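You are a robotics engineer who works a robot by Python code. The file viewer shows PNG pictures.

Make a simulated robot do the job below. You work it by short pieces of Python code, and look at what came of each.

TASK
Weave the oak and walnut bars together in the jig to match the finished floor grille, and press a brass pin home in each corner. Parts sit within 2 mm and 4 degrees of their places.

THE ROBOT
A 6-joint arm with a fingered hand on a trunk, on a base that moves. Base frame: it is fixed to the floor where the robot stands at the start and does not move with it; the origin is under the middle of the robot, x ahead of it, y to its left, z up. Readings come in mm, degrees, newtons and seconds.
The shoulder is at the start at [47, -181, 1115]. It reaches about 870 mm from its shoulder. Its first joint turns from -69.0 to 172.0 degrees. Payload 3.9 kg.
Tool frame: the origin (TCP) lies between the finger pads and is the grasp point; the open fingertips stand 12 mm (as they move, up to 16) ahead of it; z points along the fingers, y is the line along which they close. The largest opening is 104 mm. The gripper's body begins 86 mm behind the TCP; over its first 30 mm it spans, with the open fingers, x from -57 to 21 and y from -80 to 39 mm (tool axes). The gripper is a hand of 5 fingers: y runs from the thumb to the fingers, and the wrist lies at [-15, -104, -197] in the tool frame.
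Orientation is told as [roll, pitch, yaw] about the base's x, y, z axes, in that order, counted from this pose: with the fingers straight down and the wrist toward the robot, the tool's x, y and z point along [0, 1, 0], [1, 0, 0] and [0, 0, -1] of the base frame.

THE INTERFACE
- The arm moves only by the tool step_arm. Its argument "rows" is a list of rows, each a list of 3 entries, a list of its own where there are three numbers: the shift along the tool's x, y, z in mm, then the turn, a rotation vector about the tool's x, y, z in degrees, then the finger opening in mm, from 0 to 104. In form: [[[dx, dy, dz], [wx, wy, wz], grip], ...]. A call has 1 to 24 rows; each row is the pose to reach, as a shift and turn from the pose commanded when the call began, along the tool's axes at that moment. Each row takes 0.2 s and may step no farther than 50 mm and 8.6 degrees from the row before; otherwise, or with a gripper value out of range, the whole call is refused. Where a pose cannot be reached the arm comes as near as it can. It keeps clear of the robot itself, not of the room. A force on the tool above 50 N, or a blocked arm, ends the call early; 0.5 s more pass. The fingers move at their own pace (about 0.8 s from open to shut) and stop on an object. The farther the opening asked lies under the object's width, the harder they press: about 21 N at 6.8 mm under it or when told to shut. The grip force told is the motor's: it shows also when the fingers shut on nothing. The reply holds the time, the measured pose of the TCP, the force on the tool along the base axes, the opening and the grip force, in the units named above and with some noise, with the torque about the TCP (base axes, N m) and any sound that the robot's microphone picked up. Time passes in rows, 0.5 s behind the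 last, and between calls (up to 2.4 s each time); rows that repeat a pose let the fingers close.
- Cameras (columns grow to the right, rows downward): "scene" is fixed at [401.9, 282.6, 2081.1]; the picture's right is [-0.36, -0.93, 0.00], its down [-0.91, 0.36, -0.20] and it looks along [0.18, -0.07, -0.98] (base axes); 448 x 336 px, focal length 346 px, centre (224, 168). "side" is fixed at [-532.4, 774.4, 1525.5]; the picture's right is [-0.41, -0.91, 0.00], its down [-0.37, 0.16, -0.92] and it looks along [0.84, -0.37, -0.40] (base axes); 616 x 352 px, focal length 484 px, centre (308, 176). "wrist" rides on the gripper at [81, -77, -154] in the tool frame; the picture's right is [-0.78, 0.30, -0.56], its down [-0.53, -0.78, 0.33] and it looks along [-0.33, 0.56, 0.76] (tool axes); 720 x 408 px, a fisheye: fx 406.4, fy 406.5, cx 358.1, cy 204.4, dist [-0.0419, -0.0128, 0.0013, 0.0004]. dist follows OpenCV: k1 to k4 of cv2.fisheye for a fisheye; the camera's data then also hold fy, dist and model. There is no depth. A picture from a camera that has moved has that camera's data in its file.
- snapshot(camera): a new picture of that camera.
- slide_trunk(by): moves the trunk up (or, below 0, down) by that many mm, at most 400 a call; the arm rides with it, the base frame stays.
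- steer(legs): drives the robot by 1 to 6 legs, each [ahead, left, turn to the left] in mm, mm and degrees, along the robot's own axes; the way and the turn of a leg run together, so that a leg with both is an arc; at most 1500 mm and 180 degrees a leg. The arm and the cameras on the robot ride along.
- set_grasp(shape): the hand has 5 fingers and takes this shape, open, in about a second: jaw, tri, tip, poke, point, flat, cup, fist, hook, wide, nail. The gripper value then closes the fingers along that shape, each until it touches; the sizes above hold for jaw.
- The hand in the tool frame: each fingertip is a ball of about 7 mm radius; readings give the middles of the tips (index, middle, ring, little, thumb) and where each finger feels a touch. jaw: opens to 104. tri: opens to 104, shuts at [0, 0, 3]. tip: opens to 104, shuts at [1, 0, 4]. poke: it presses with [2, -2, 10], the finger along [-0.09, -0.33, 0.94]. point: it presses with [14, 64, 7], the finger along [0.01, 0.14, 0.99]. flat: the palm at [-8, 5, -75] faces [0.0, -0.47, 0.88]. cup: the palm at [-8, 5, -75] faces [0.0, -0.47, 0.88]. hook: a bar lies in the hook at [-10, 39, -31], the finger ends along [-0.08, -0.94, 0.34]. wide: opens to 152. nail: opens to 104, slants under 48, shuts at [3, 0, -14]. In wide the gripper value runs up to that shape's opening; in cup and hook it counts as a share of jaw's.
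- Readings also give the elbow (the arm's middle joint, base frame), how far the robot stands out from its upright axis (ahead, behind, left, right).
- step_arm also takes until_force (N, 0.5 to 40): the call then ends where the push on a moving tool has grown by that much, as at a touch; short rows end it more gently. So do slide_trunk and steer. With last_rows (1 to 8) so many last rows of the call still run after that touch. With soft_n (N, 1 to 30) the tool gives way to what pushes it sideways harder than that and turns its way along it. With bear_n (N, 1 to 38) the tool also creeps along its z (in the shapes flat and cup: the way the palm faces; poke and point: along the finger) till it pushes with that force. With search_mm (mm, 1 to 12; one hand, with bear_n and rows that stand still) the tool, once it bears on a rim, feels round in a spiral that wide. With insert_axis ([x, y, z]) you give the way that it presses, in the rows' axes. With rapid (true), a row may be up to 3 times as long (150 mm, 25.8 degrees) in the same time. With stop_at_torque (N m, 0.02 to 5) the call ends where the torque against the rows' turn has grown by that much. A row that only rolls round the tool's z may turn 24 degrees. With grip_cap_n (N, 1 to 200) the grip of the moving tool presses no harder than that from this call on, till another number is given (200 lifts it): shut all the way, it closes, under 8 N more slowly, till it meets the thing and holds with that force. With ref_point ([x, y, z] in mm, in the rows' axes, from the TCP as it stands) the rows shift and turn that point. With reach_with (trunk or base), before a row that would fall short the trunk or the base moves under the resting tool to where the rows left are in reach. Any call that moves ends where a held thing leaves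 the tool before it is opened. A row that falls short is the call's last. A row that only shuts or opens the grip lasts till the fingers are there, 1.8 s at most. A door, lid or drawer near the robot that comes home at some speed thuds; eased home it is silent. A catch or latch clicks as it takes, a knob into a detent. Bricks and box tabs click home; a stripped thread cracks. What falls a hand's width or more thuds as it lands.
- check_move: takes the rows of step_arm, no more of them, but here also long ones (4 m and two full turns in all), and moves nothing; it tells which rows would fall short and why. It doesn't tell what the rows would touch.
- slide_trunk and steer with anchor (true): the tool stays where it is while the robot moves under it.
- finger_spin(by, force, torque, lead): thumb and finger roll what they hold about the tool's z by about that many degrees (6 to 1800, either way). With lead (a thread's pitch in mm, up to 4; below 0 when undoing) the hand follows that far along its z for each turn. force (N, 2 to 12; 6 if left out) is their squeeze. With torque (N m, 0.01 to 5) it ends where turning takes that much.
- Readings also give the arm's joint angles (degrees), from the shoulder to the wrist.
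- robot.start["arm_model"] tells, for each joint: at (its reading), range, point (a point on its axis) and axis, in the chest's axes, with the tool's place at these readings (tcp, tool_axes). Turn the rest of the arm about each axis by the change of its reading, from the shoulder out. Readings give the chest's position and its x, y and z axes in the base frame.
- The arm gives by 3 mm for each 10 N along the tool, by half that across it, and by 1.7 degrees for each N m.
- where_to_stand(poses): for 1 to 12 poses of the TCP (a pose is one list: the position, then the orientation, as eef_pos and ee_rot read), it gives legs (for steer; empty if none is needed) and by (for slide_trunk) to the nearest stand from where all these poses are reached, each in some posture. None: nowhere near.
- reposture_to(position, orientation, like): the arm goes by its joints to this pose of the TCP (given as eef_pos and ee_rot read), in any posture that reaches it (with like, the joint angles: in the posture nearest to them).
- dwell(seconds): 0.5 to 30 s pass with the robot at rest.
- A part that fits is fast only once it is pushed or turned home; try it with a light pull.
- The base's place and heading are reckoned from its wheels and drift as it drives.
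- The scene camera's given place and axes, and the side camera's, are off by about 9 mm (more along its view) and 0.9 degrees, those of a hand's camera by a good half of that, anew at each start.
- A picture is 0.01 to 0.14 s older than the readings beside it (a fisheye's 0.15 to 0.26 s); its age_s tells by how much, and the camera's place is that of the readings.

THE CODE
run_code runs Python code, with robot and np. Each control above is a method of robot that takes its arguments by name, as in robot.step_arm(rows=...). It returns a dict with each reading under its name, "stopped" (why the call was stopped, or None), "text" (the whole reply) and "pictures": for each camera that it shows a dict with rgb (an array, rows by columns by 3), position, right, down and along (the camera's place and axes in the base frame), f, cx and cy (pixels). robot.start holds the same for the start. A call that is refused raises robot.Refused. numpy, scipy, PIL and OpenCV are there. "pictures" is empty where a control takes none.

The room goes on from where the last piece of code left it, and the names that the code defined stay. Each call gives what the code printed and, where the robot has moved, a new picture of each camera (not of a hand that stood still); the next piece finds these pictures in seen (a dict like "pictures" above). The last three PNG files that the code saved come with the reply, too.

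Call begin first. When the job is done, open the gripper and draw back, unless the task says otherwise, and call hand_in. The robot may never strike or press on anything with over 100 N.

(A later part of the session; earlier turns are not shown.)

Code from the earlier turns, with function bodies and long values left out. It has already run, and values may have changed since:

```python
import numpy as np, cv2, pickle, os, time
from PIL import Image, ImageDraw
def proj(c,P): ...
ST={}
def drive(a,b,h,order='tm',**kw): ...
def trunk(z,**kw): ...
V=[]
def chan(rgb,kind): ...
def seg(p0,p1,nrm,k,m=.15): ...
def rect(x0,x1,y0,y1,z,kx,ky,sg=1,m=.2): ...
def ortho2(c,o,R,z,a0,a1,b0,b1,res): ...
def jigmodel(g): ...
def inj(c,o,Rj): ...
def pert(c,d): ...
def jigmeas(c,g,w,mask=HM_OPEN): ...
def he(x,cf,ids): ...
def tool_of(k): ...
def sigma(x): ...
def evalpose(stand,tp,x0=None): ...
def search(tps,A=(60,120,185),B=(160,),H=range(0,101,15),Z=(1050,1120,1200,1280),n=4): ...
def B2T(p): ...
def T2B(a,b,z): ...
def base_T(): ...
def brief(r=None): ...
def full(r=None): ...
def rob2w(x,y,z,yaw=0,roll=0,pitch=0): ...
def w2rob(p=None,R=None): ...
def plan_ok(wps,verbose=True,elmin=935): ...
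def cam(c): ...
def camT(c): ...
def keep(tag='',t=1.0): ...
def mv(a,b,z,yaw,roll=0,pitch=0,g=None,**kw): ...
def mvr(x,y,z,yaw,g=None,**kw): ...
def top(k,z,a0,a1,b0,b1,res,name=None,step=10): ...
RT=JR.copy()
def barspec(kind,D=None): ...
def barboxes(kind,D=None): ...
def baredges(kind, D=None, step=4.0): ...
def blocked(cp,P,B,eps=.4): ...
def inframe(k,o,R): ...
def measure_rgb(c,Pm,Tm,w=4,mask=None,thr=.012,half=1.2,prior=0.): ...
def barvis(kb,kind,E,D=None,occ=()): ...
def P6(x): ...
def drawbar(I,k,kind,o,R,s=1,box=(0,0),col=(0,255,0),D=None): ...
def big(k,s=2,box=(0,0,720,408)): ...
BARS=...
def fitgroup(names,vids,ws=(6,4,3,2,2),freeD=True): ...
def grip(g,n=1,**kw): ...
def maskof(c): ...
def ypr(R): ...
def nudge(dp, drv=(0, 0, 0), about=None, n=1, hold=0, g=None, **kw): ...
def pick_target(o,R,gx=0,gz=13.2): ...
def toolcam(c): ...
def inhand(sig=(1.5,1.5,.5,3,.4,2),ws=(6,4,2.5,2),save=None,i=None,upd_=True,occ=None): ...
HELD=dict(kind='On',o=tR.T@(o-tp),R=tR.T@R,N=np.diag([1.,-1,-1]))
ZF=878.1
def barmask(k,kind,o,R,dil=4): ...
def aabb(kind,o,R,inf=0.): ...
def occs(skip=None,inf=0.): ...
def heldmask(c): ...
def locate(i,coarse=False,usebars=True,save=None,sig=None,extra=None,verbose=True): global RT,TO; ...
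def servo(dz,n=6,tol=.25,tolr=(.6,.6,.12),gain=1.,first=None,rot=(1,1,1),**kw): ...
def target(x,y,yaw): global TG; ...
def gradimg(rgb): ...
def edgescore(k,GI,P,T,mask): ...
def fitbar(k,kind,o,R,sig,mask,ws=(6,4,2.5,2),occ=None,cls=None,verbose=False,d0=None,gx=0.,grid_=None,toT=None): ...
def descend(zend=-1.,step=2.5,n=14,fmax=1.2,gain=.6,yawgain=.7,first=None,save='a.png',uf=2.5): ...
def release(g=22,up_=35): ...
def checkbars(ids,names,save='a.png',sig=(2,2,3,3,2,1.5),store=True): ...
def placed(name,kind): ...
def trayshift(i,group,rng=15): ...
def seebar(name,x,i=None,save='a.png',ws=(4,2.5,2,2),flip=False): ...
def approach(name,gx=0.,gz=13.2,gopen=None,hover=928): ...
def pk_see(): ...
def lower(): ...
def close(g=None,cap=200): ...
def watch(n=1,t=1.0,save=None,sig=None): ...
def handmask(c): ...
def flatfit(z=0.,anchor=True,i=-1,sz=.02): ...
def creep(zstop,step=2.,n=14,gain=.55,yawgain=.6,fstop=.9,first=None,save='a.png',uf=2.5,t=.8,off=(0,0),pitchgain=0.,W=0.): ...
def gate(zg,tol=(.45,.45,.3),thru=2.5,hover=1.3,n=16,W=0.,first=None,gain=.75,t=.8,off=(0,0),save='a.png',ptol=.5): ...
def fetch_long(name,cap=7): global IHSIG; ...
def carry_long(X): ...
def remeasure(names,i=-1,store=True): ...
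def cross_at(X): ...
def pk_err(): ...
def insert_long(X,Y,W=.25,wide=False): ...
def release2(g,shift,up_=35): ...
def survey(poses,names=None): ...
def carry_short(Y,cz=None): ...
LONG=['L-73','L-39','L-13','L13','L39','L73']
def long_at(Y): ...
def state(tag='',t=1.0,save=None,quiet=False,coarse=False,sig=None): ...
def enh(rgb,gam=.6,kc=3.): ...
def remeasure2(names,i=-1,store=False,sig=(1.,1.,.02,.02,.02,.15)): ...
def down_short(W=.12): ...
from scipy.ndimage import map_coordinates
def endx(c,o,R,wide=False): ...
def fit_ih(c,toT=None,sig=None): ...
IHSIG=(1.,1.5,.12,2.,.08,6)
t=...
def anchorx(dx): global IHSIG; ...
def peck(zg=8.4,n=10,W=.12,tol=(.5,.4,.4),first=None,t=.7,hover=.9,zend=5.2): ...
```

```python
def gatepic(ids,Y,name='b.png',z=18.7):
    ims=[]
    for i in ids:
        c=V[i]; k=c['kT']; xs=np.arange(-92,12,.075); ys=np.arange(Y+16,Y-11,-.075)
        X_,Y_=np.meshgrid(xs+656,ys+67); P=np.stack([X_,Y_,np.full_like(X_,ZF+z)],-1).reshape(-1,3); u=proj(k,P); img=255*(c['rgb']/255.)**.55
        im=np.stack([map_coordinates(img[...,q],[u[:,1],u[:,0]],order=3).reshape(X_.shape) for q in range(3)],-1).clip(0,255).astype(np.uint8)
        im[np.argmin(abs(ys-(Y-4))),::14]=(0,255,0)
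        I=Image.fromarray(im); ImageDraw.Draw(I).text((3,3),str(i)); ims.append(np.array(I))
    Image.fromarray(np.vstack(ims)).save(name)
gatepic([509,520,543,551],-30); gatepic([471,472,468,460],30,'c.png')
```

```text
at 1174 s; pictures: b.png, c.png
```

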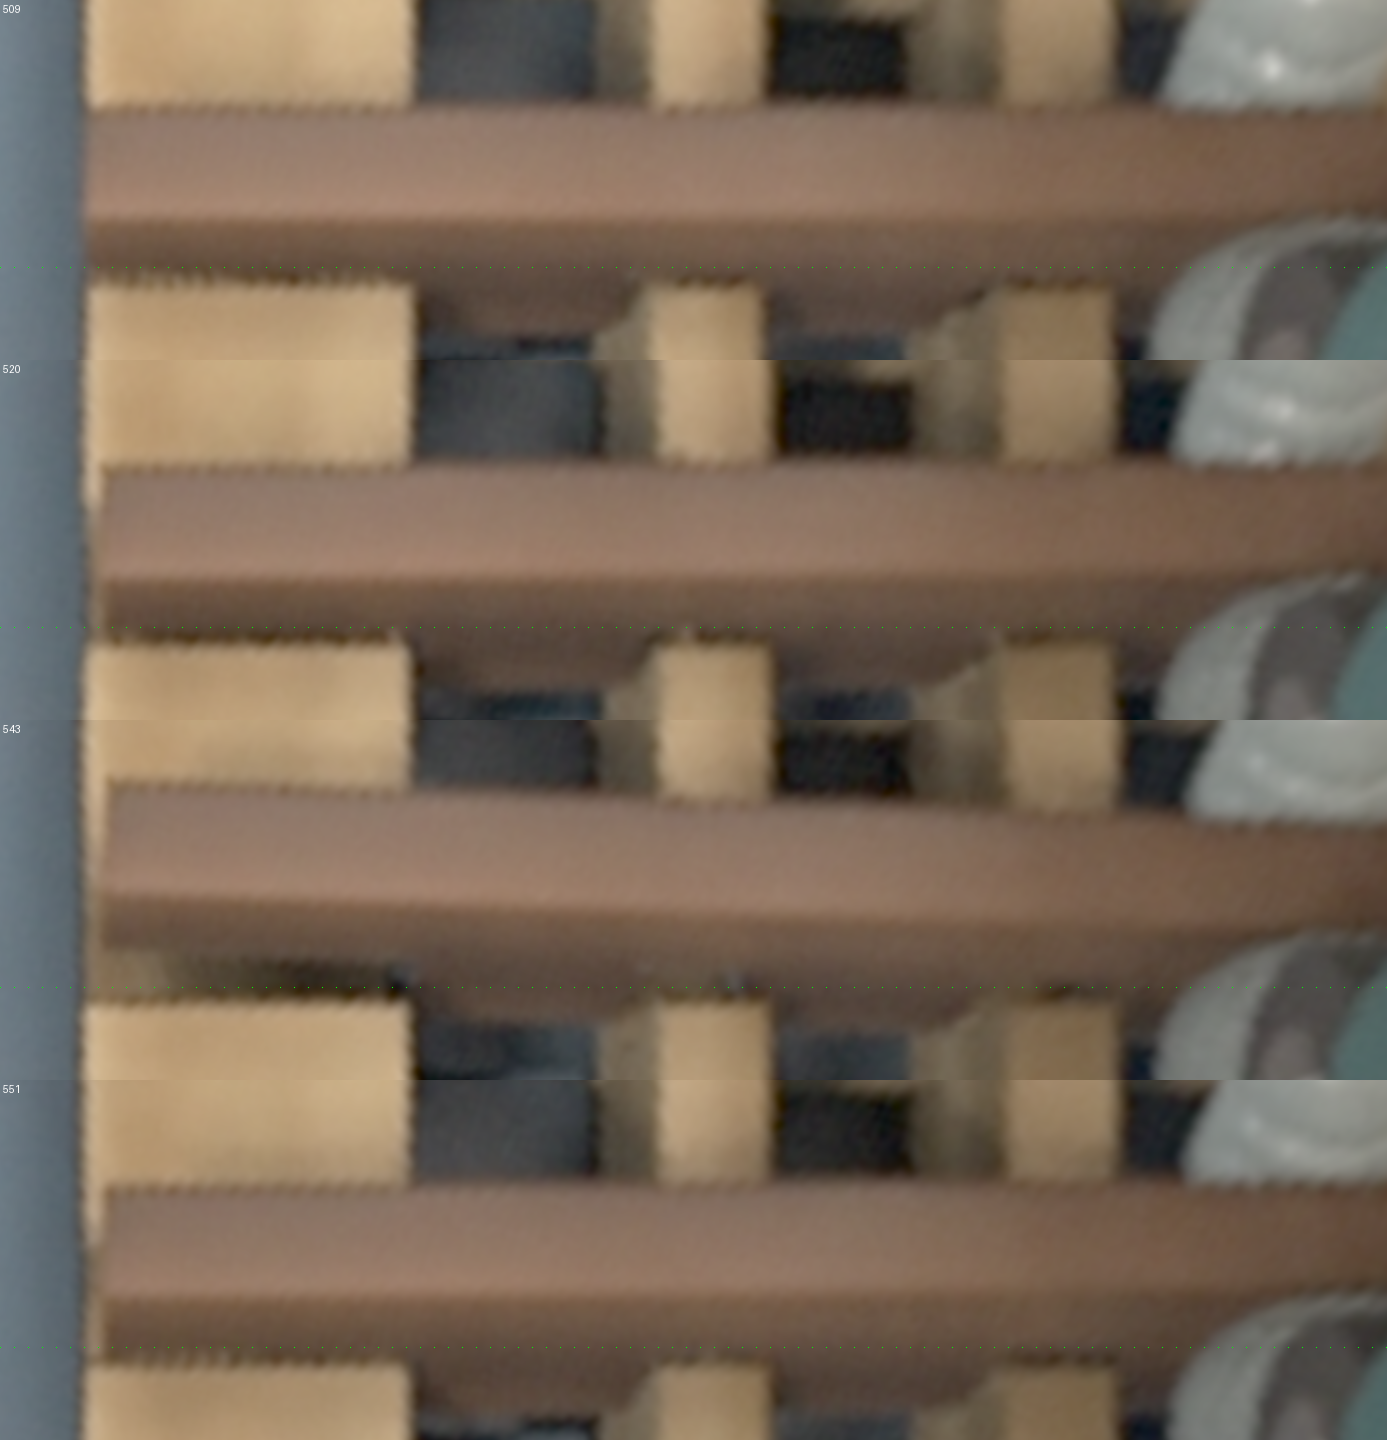

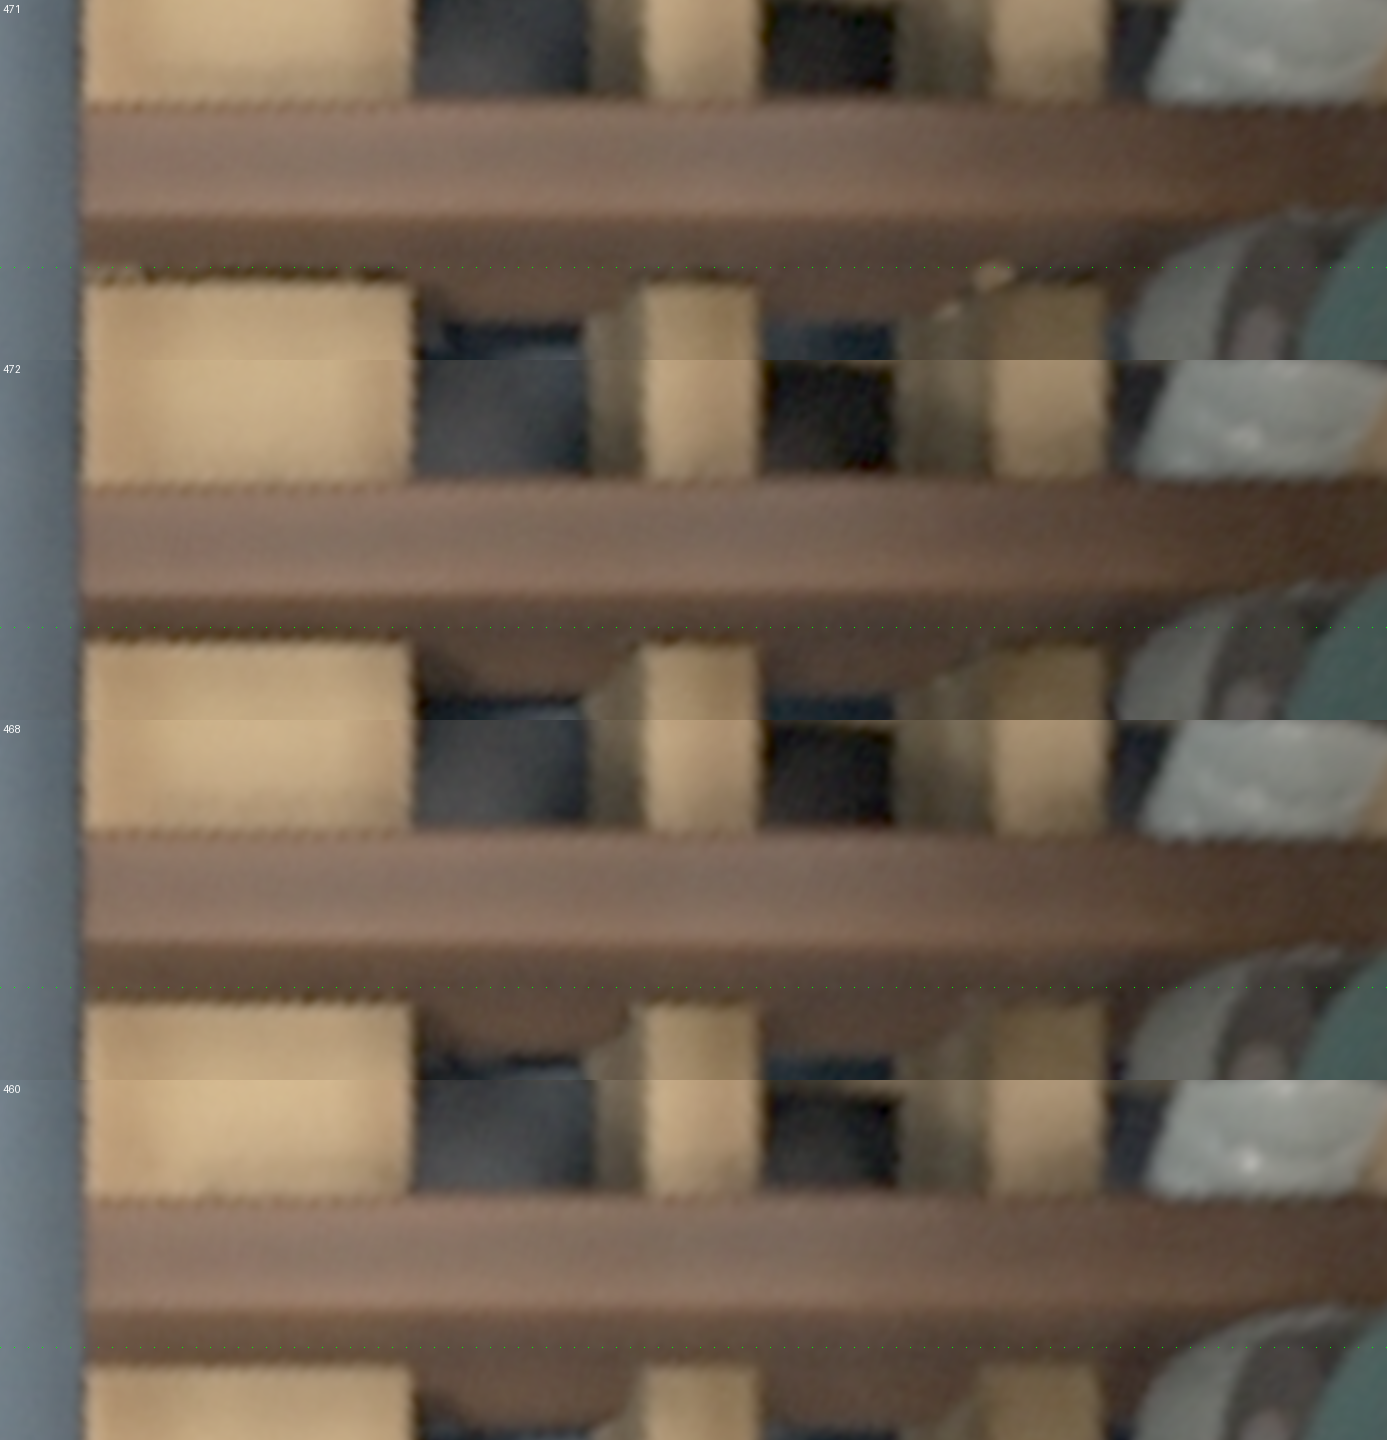

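```python
target(0.2,-30+.1,180.25)
r=nudge([-.45,.25,-1.2],[.8,0,-.25],about=ST['bar'][0],until_force=3); print(r['stopped'])
fr=state(save='a.png',t=.7)
```

```text
None
552 err [-0.73 -0.09  7.14] rot [-1.15  0.25  0.35] | ih [0.49 1.37 4.46 5.09] 0.79 jig 0.79 F [ 0.52 -0.14  0.71]
at 1176 s; pictures: scene, wrist, side, a.png
```

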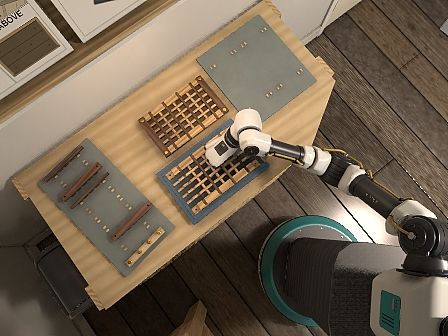

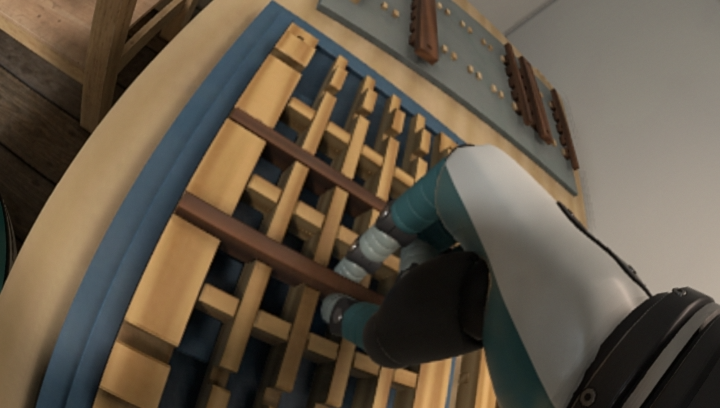

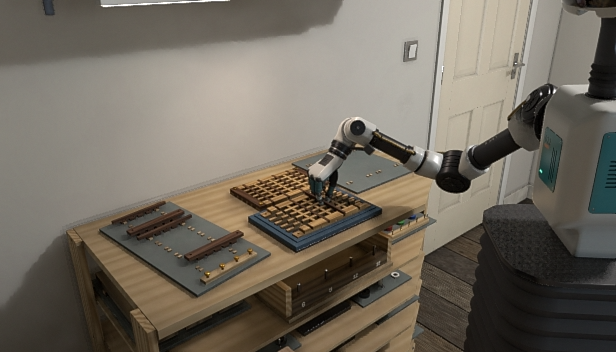

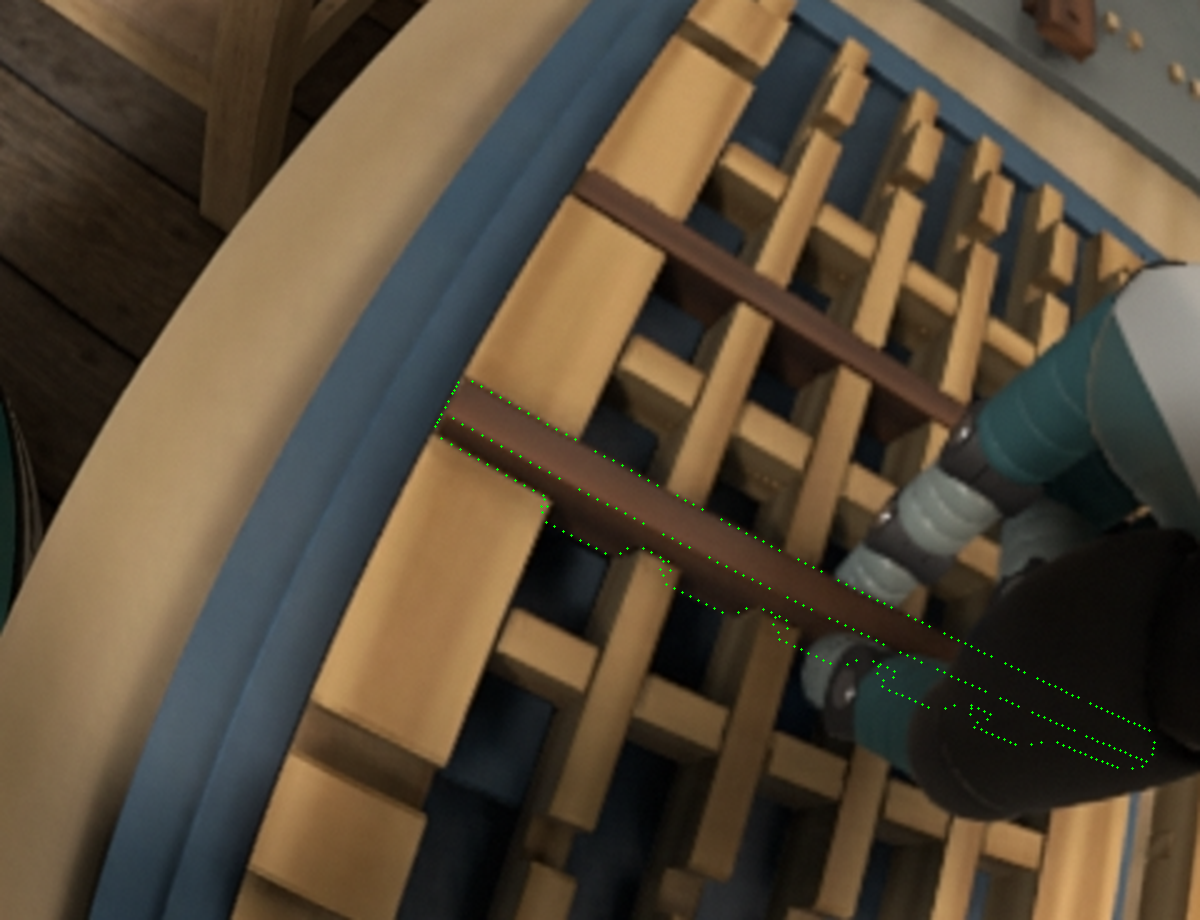

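```python
fr=peck(n=3,zg=8.6,first=fr)
```

```text
deeper
553 err [-0.2  -0.19  6.85] rot [0.44 0.11 0.61] | ih [0.49 1.03 2.85 5.39] 0.78 jig 0.78 F [-0.46  1.    1.58]
  deeper
554 err [-0.    0.66  5.65] rot [0.61 0.15 0.29] | ih [0.1  1.59 2.67 5.06] 0.87 jig 0.8 F [-0.01 -0.79 -0.22]
  deeper
555 err [-0.58 -0.15  4.21] rot [0.25 0.16 1.13] | ih [0.21 1.33 3.04 5.9 ] 0.75 jig 0.76 F [ 0.19  0.71 -0.2 ]
  not through
at 1181 s; pictures: scene, wrist, side, a.png
```

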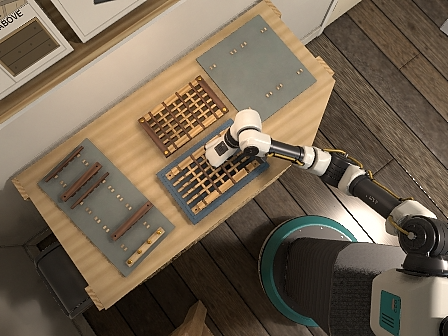

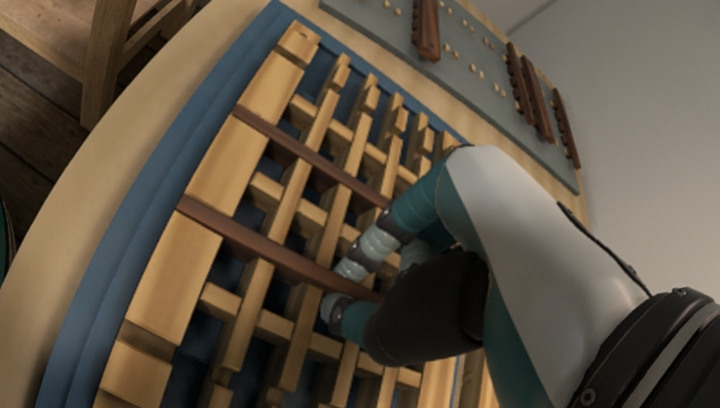

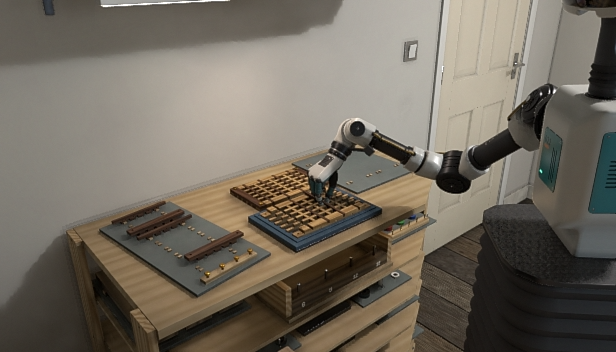

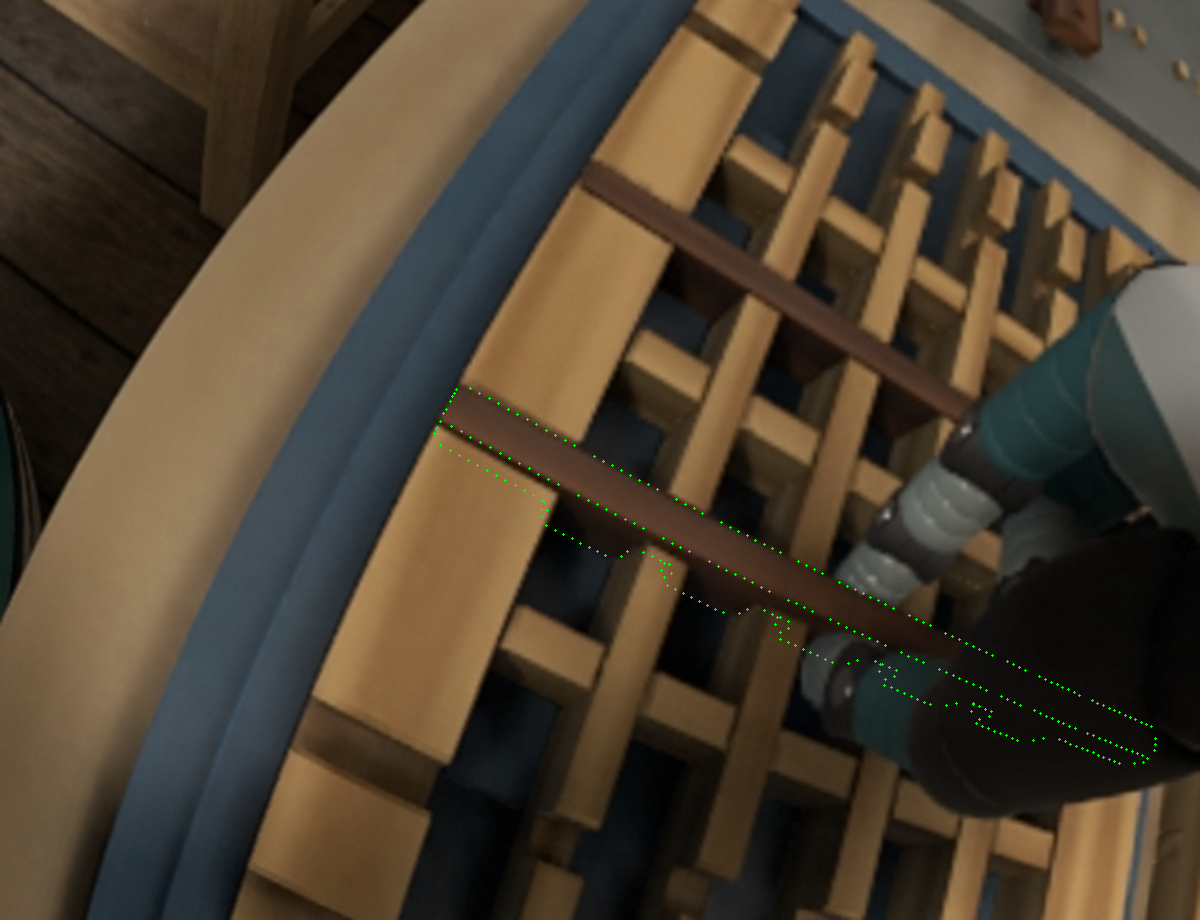

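```python
r=nudge([0.1,.25,-1.1],about=ST['bar'][0],until_force=3); print(r['stopped'])
fr=state(save='a.png',t=.7)
```

```text
None
556 err [-0.41  0.09  3.02] rot [0.05 0.2  1.04] | ih [0.2  0.96 3.27 5.75] 0.72 jig 0.77 F [-0.14  0.3   0.03]
at 1182 s; pictures: scene, wrist, side, a.png
```

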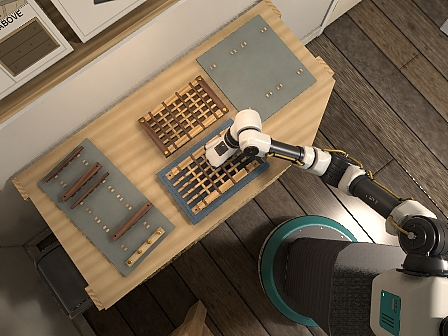

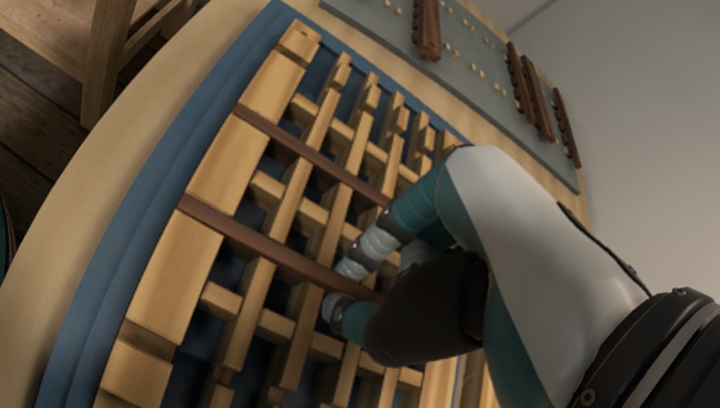

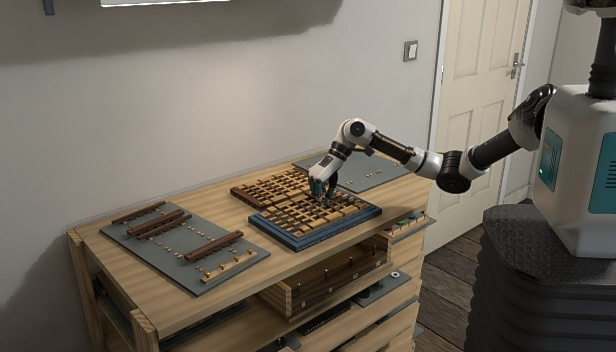

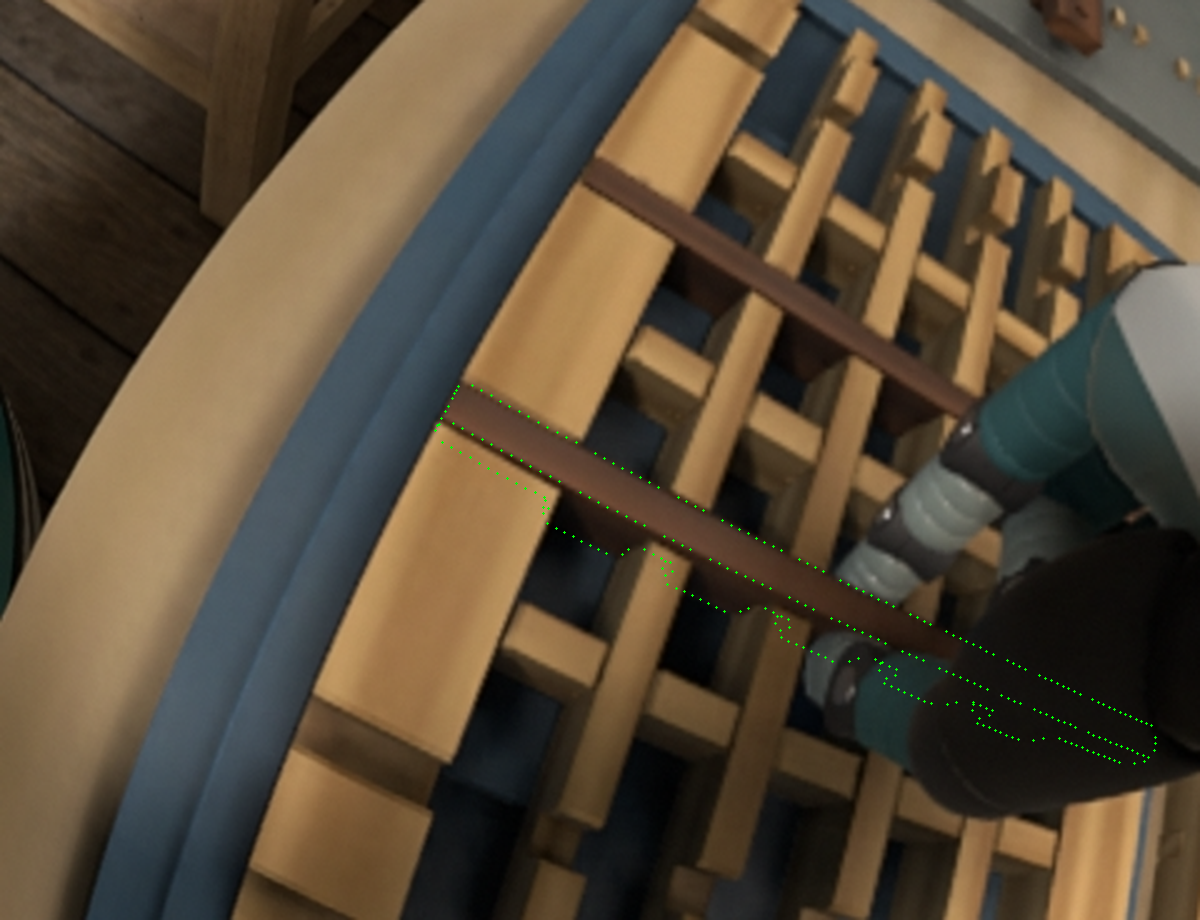

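```python
release2(12,[0.,.3,2.0]); target(0,-30,180); placed('W-30','Wn')
SV1=[(656,40,945,90),(690,20,945,60),(700,-20,945,55),(700,70,945,85),(650,0,945,70)]
ids=survey(SV1,LONG+['W30','W-30'])
```

```text
t 1182.6 T [658.89  37.36 899.6 ] rpy [ 0.   -3.1  85.78] F [ 0.26 -0.42  0.5 ] M [-0.03 -0.01  0.  ] w 9.4 ff 0.1 stop None {'mean force': [-0.34, 0.0, -0.12]}
t 1183.6 T [659.57  36.88 911.3 ] rpy [ 0.   -3.1  85.78] F [ 0.61  0.73 -0.4 ] M [ 0.01 -0.   -0.02] w 10.9 ff 0.1 stop None 
L-73 free [-0.42 -0.19 -0.15] rot [ 0.3  -0.23  0.04] n732 0.83 | flat [-0.5  -0.26] 0.04 0.79
L-39 free [ 0.42 -0.09 -0.46] rot [ 0.34  0.06 -0.05] n630 0.79 | flat [ 0.32 -0.27] -0.14 0.75
L-13 free [ 0.29 -0.16 -0.26] rot [ 0.19  0.22 -0.06] n897 0.73 | flat [ 0.26 -0.28] -0.12 0.71
L13 free [ 0.26 -0.17 -0.26] rot [0.28 0.05 0.12] n946 0.74 | flat [ 0.16 -0.22] 0.01 0.73
L39 free [ 0.53 -0.15 -0.42] rot [ 0.42 -0.16  0.19] n832 0.77 | flat [ 0.26 -0.09] -0.02 0.75
L73 free [0.32 0.22 0.38] rot [ 0.01 -0.07 -0.  ] n593 0.81 | flat [0.55 0.4 ] 0.0 0.79
W30 free [0.55 0.2  0.53] rot [1.27 0.25 0.29] n514 0.58 | flat [0.53 0.06] 0.03 0.72
W-30 free [ 0.14 -0.04  1.62] rot [-0.07  0.37  0.57] n431 0.52 | flat [0.51 0.33] -0.1 0.76
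at 1195 s; pictures: scene, wrist, side, a.png
```

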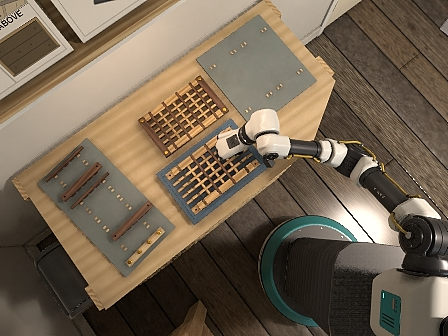

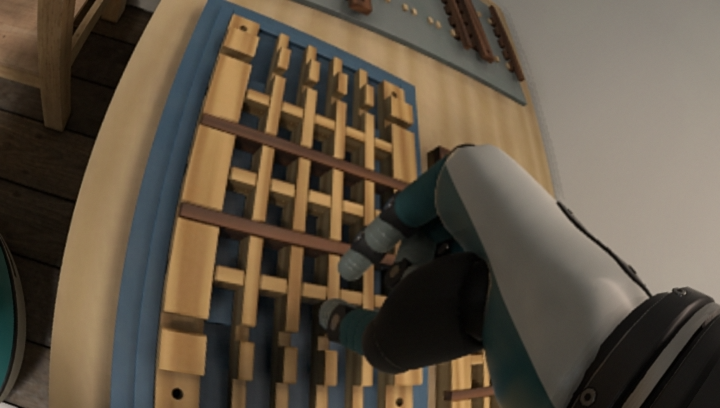

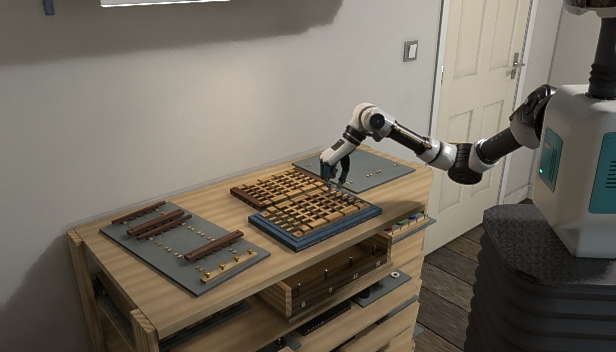

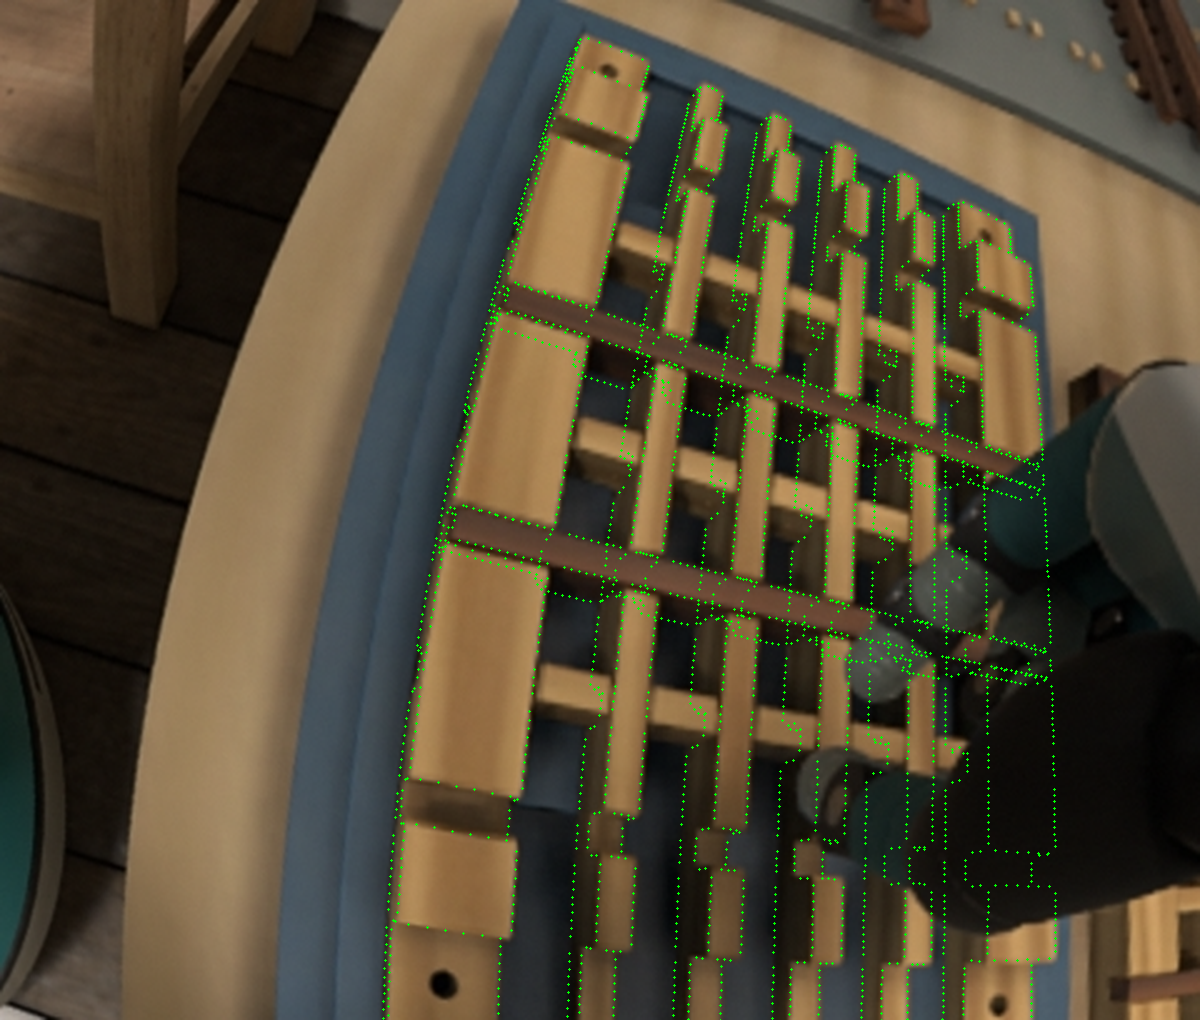

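```python
def rectpic(ids,x0,x1,y0,y1,res=.15,z=18.7,name='b.png',gam=.6,ax=0):
    ims=[]
    for i in ids:
        c=V[i]; k=c['kT'] if 'kT' in c else camT(c); xs=np.arange(x0,x1,res); ys=np.arange(y1,y0,-res)
        X_,Y_=np.meshgrid(xs+656,ys+67); P=np.stack([X_,Y_,np.full_like(X_,ZF+z)],-1).reshape(-1,3); u=proj(k,P); img=255*(c['rgb']/255.)**gam
        im=np.stack([map_coordinates(img[...,q],[u[:,1],u[:,0]],order=3).reshape(X_.shape) for q in range(3)],-1).clip(0,255).astype(np.uint8)
        I=Image.fromarray(im); ImageDraw.Draw(I).text((3,3),str(i)+' cam '+str((k['position']-[656,67,ZF]).round()),fill=(0,255,0)); ims.append(np.array(I))
    Image.fromarray(np.concatenate(ims,ax)).save(name)
rectpic(ids,-92,92,-45,-15,res=.125); rectpic(ids,-92,92,15,45,res=.125,name='c.png')
```

```text
at 1195 s; pictures: b.png, c.png
```

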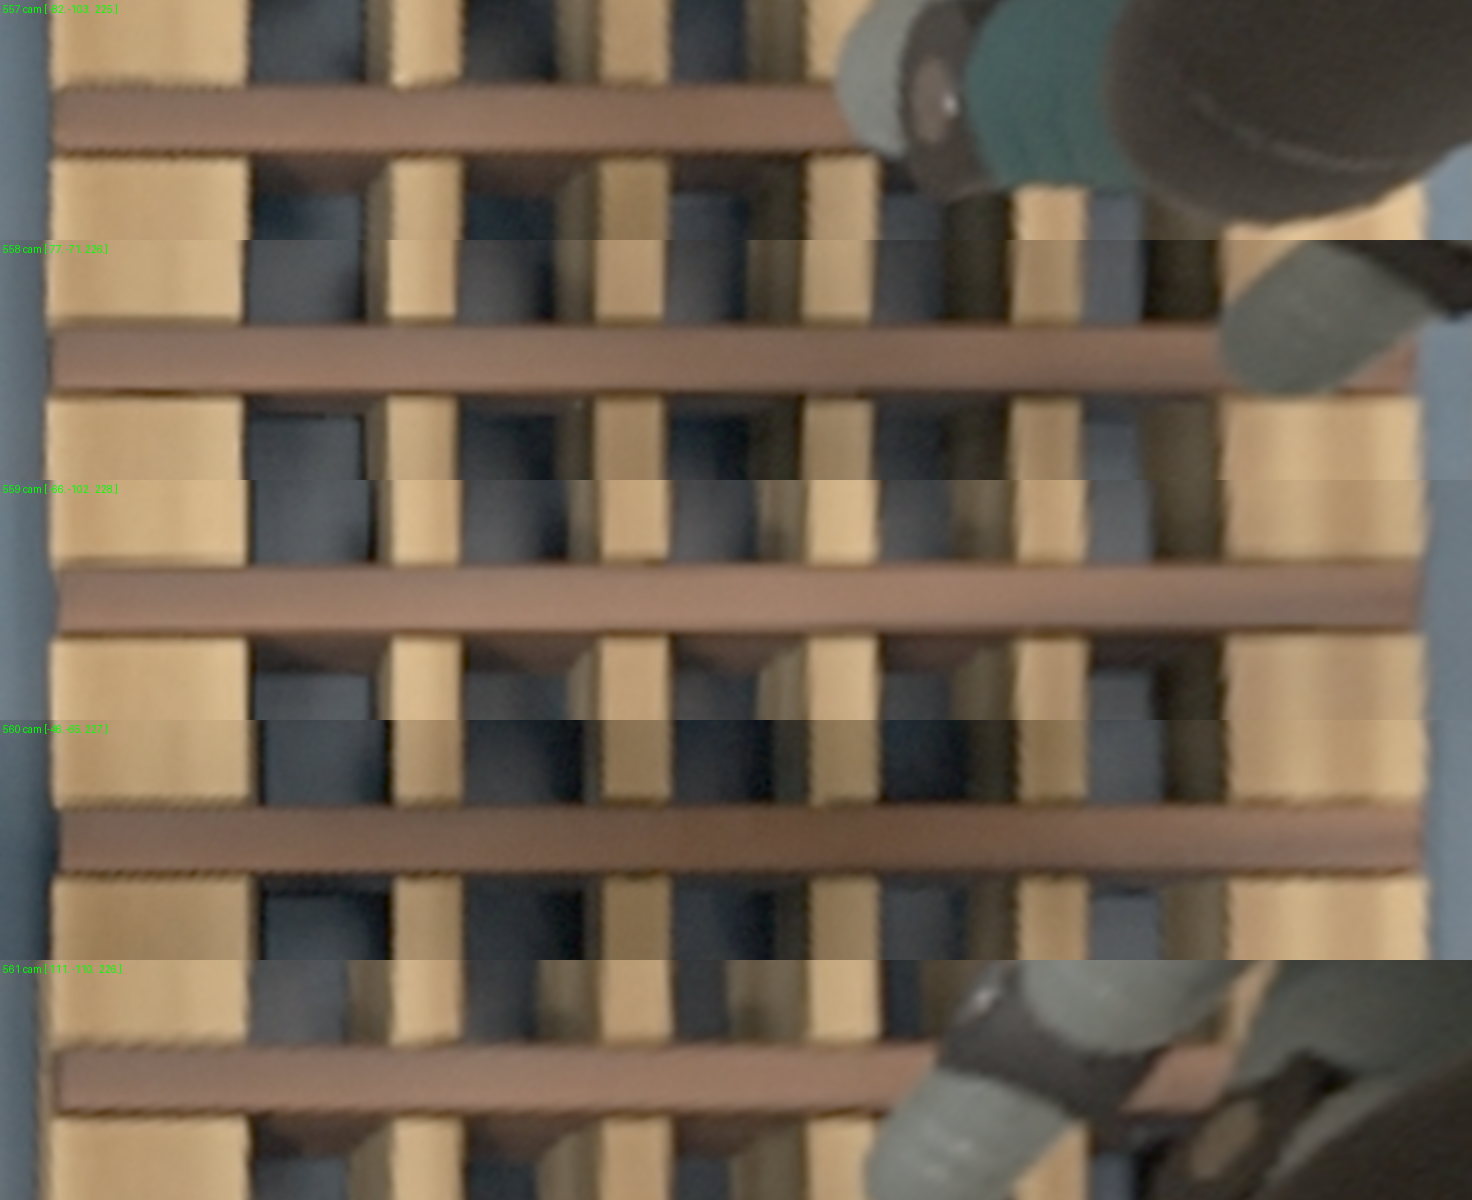

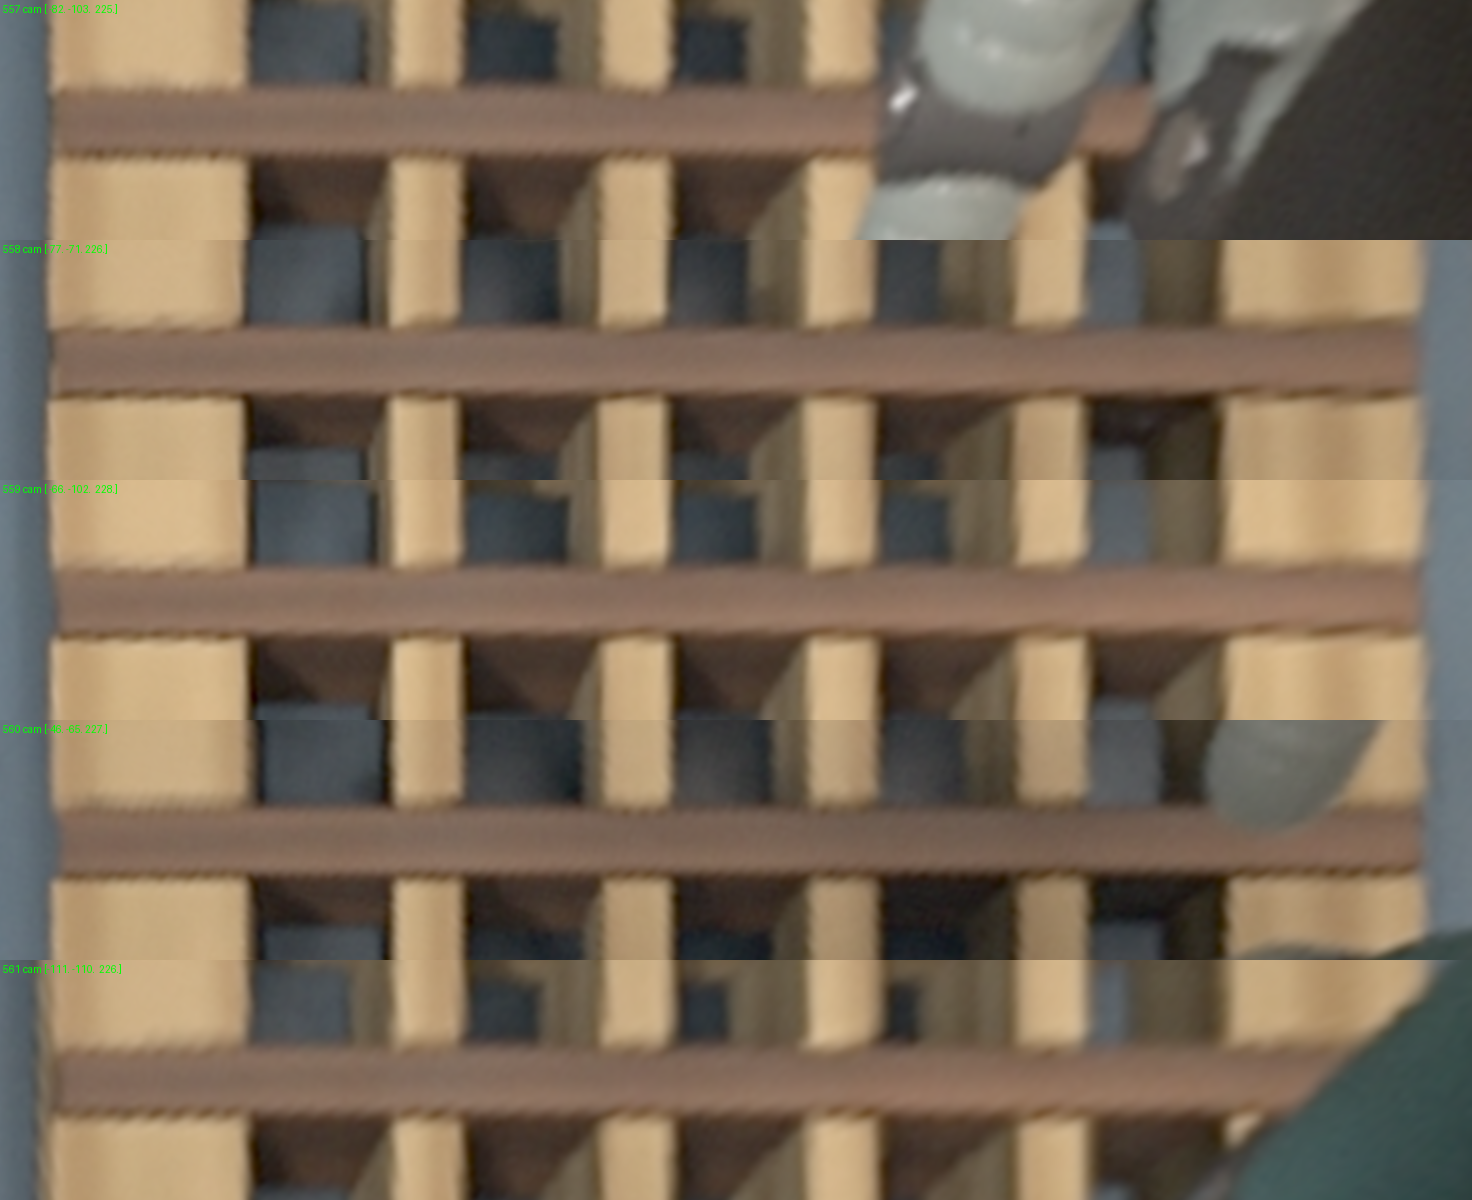

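```python
def fetch_short(name,stand,cap=6,gx=-.6):
    global IHSIG
    mvr(560,-400,960,-20)
    drive(*stand[:3],'tm')
    if abs(ST['r']['chest position'][2]-stand[3])>15: trunk(stand[3])
    full()
    approach(name,gx=gx,gopen=22 if BARS[name][0][1]=='n' else 36)
    IHSIG=(1.5,1.5,.12,2.5,.08,5)
    lower(); close(g=0,cap=cap); watch(1,.5)
    r=nudge([0,0,12],n=3); r=nudge([0,0,30],n=2); watch(2,.7,save='a.png')
fetch_short('S4',(140,130,58,1240))
```

```text
t 1200.5 T [780.5  397.31 960.4 ] rpy [ 0.  -0.1 38. ] F [ 0.47 -0.72  0.4 ] M [-0.   -0.01 -0.01] w 11.0 ff 0.1 stop None 
  q [32.7, 24.5, 0.0, 95.3, 12.4, -90.3, 18.3] base [139.84 132.41  58.  ] cz 1239.2 elbow [514.42 134.07 991.4 ]
tray shift [ 0.18 -4.5   4.    0.  ] median 0.091
S4 view 562 bar [855.28 445.51 867.74] 98.29 n 111 0.68 tool [860.58 441.58 928.29] [0.36 0.06 7.9 ]
S4 view 563 bar [855.64 445.42 866.55] 98.39 n 106 0.68 tool [853.43 443.78 902.51] [-0.02 -0.31  8.41]
S4 view 564 bar [856.42 444.64 867.01] 98.42 n 115 0.77 tool [854.75 442.77 886.18] [-0.31  0.09  8.49]
   left [ 0.56  0.49 -2.37] [ 0.31 -0.05 -0.06]
S4 view 565 bar [856.67 444.17 867.16] 98.48 n 115 0.79 tool [856.79 442.82 884.35] [-0.17 -0.11  8.49]
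   left [-1.24 -0.03 -0.39] [ 0.14  0.13 -0.01]
S4 view 566 bar [855.78 445.51 867.04] 98.48 n 108 0.8 tool [854.88 443.62 883.93] [0.28 0.27 8.5 ]
   left [-0.21  0.52 -0.09] [-0.24 -0.31 -0.02]
t 1213.3 T [855.59 442.63 884.  ] rpy [0.3 0.2 8.5] F [ 0.89  0.08 -0.1 ] M [ 0.01 -0.    0.03] w 5.4 ff 6.0 stop None {'mean force': [0.35, 0.08, 0.49], 'touch': [[1.7, 3.4, 4.0], None, None, None, [0.2, -4.3, 3.0]]}
1213.8 ih [ 0.07  0.57 -0.01 -0.6   0.01  0.01] 85 0.86 [0.8, 8.7, 4.3] [-0.3, -10.6, 3.8] 5.4 5.7 F [ 0.07 -0.32 -0.13]
1216.2 ih [ 0.28  0.3   0.04  0.34 -0.    3.2 ] 92 0.62 [0.8, 8.7, 4.3] [0.4, -9.2, 3.3] 4.7 5.8 F [ 0.19 -0.   -0.72]
1216.9 ih [ 0.21  0.34  0.03  0.16 -0.    3.19] 92 0.67 [0.8, 8.7, 4.3] [0.4, -9.2, 3.3] 4.7 5.7 F [-0.14  0.01 -0.44]
at 1217 s; pictures: scene, wrist, side, a.png
```

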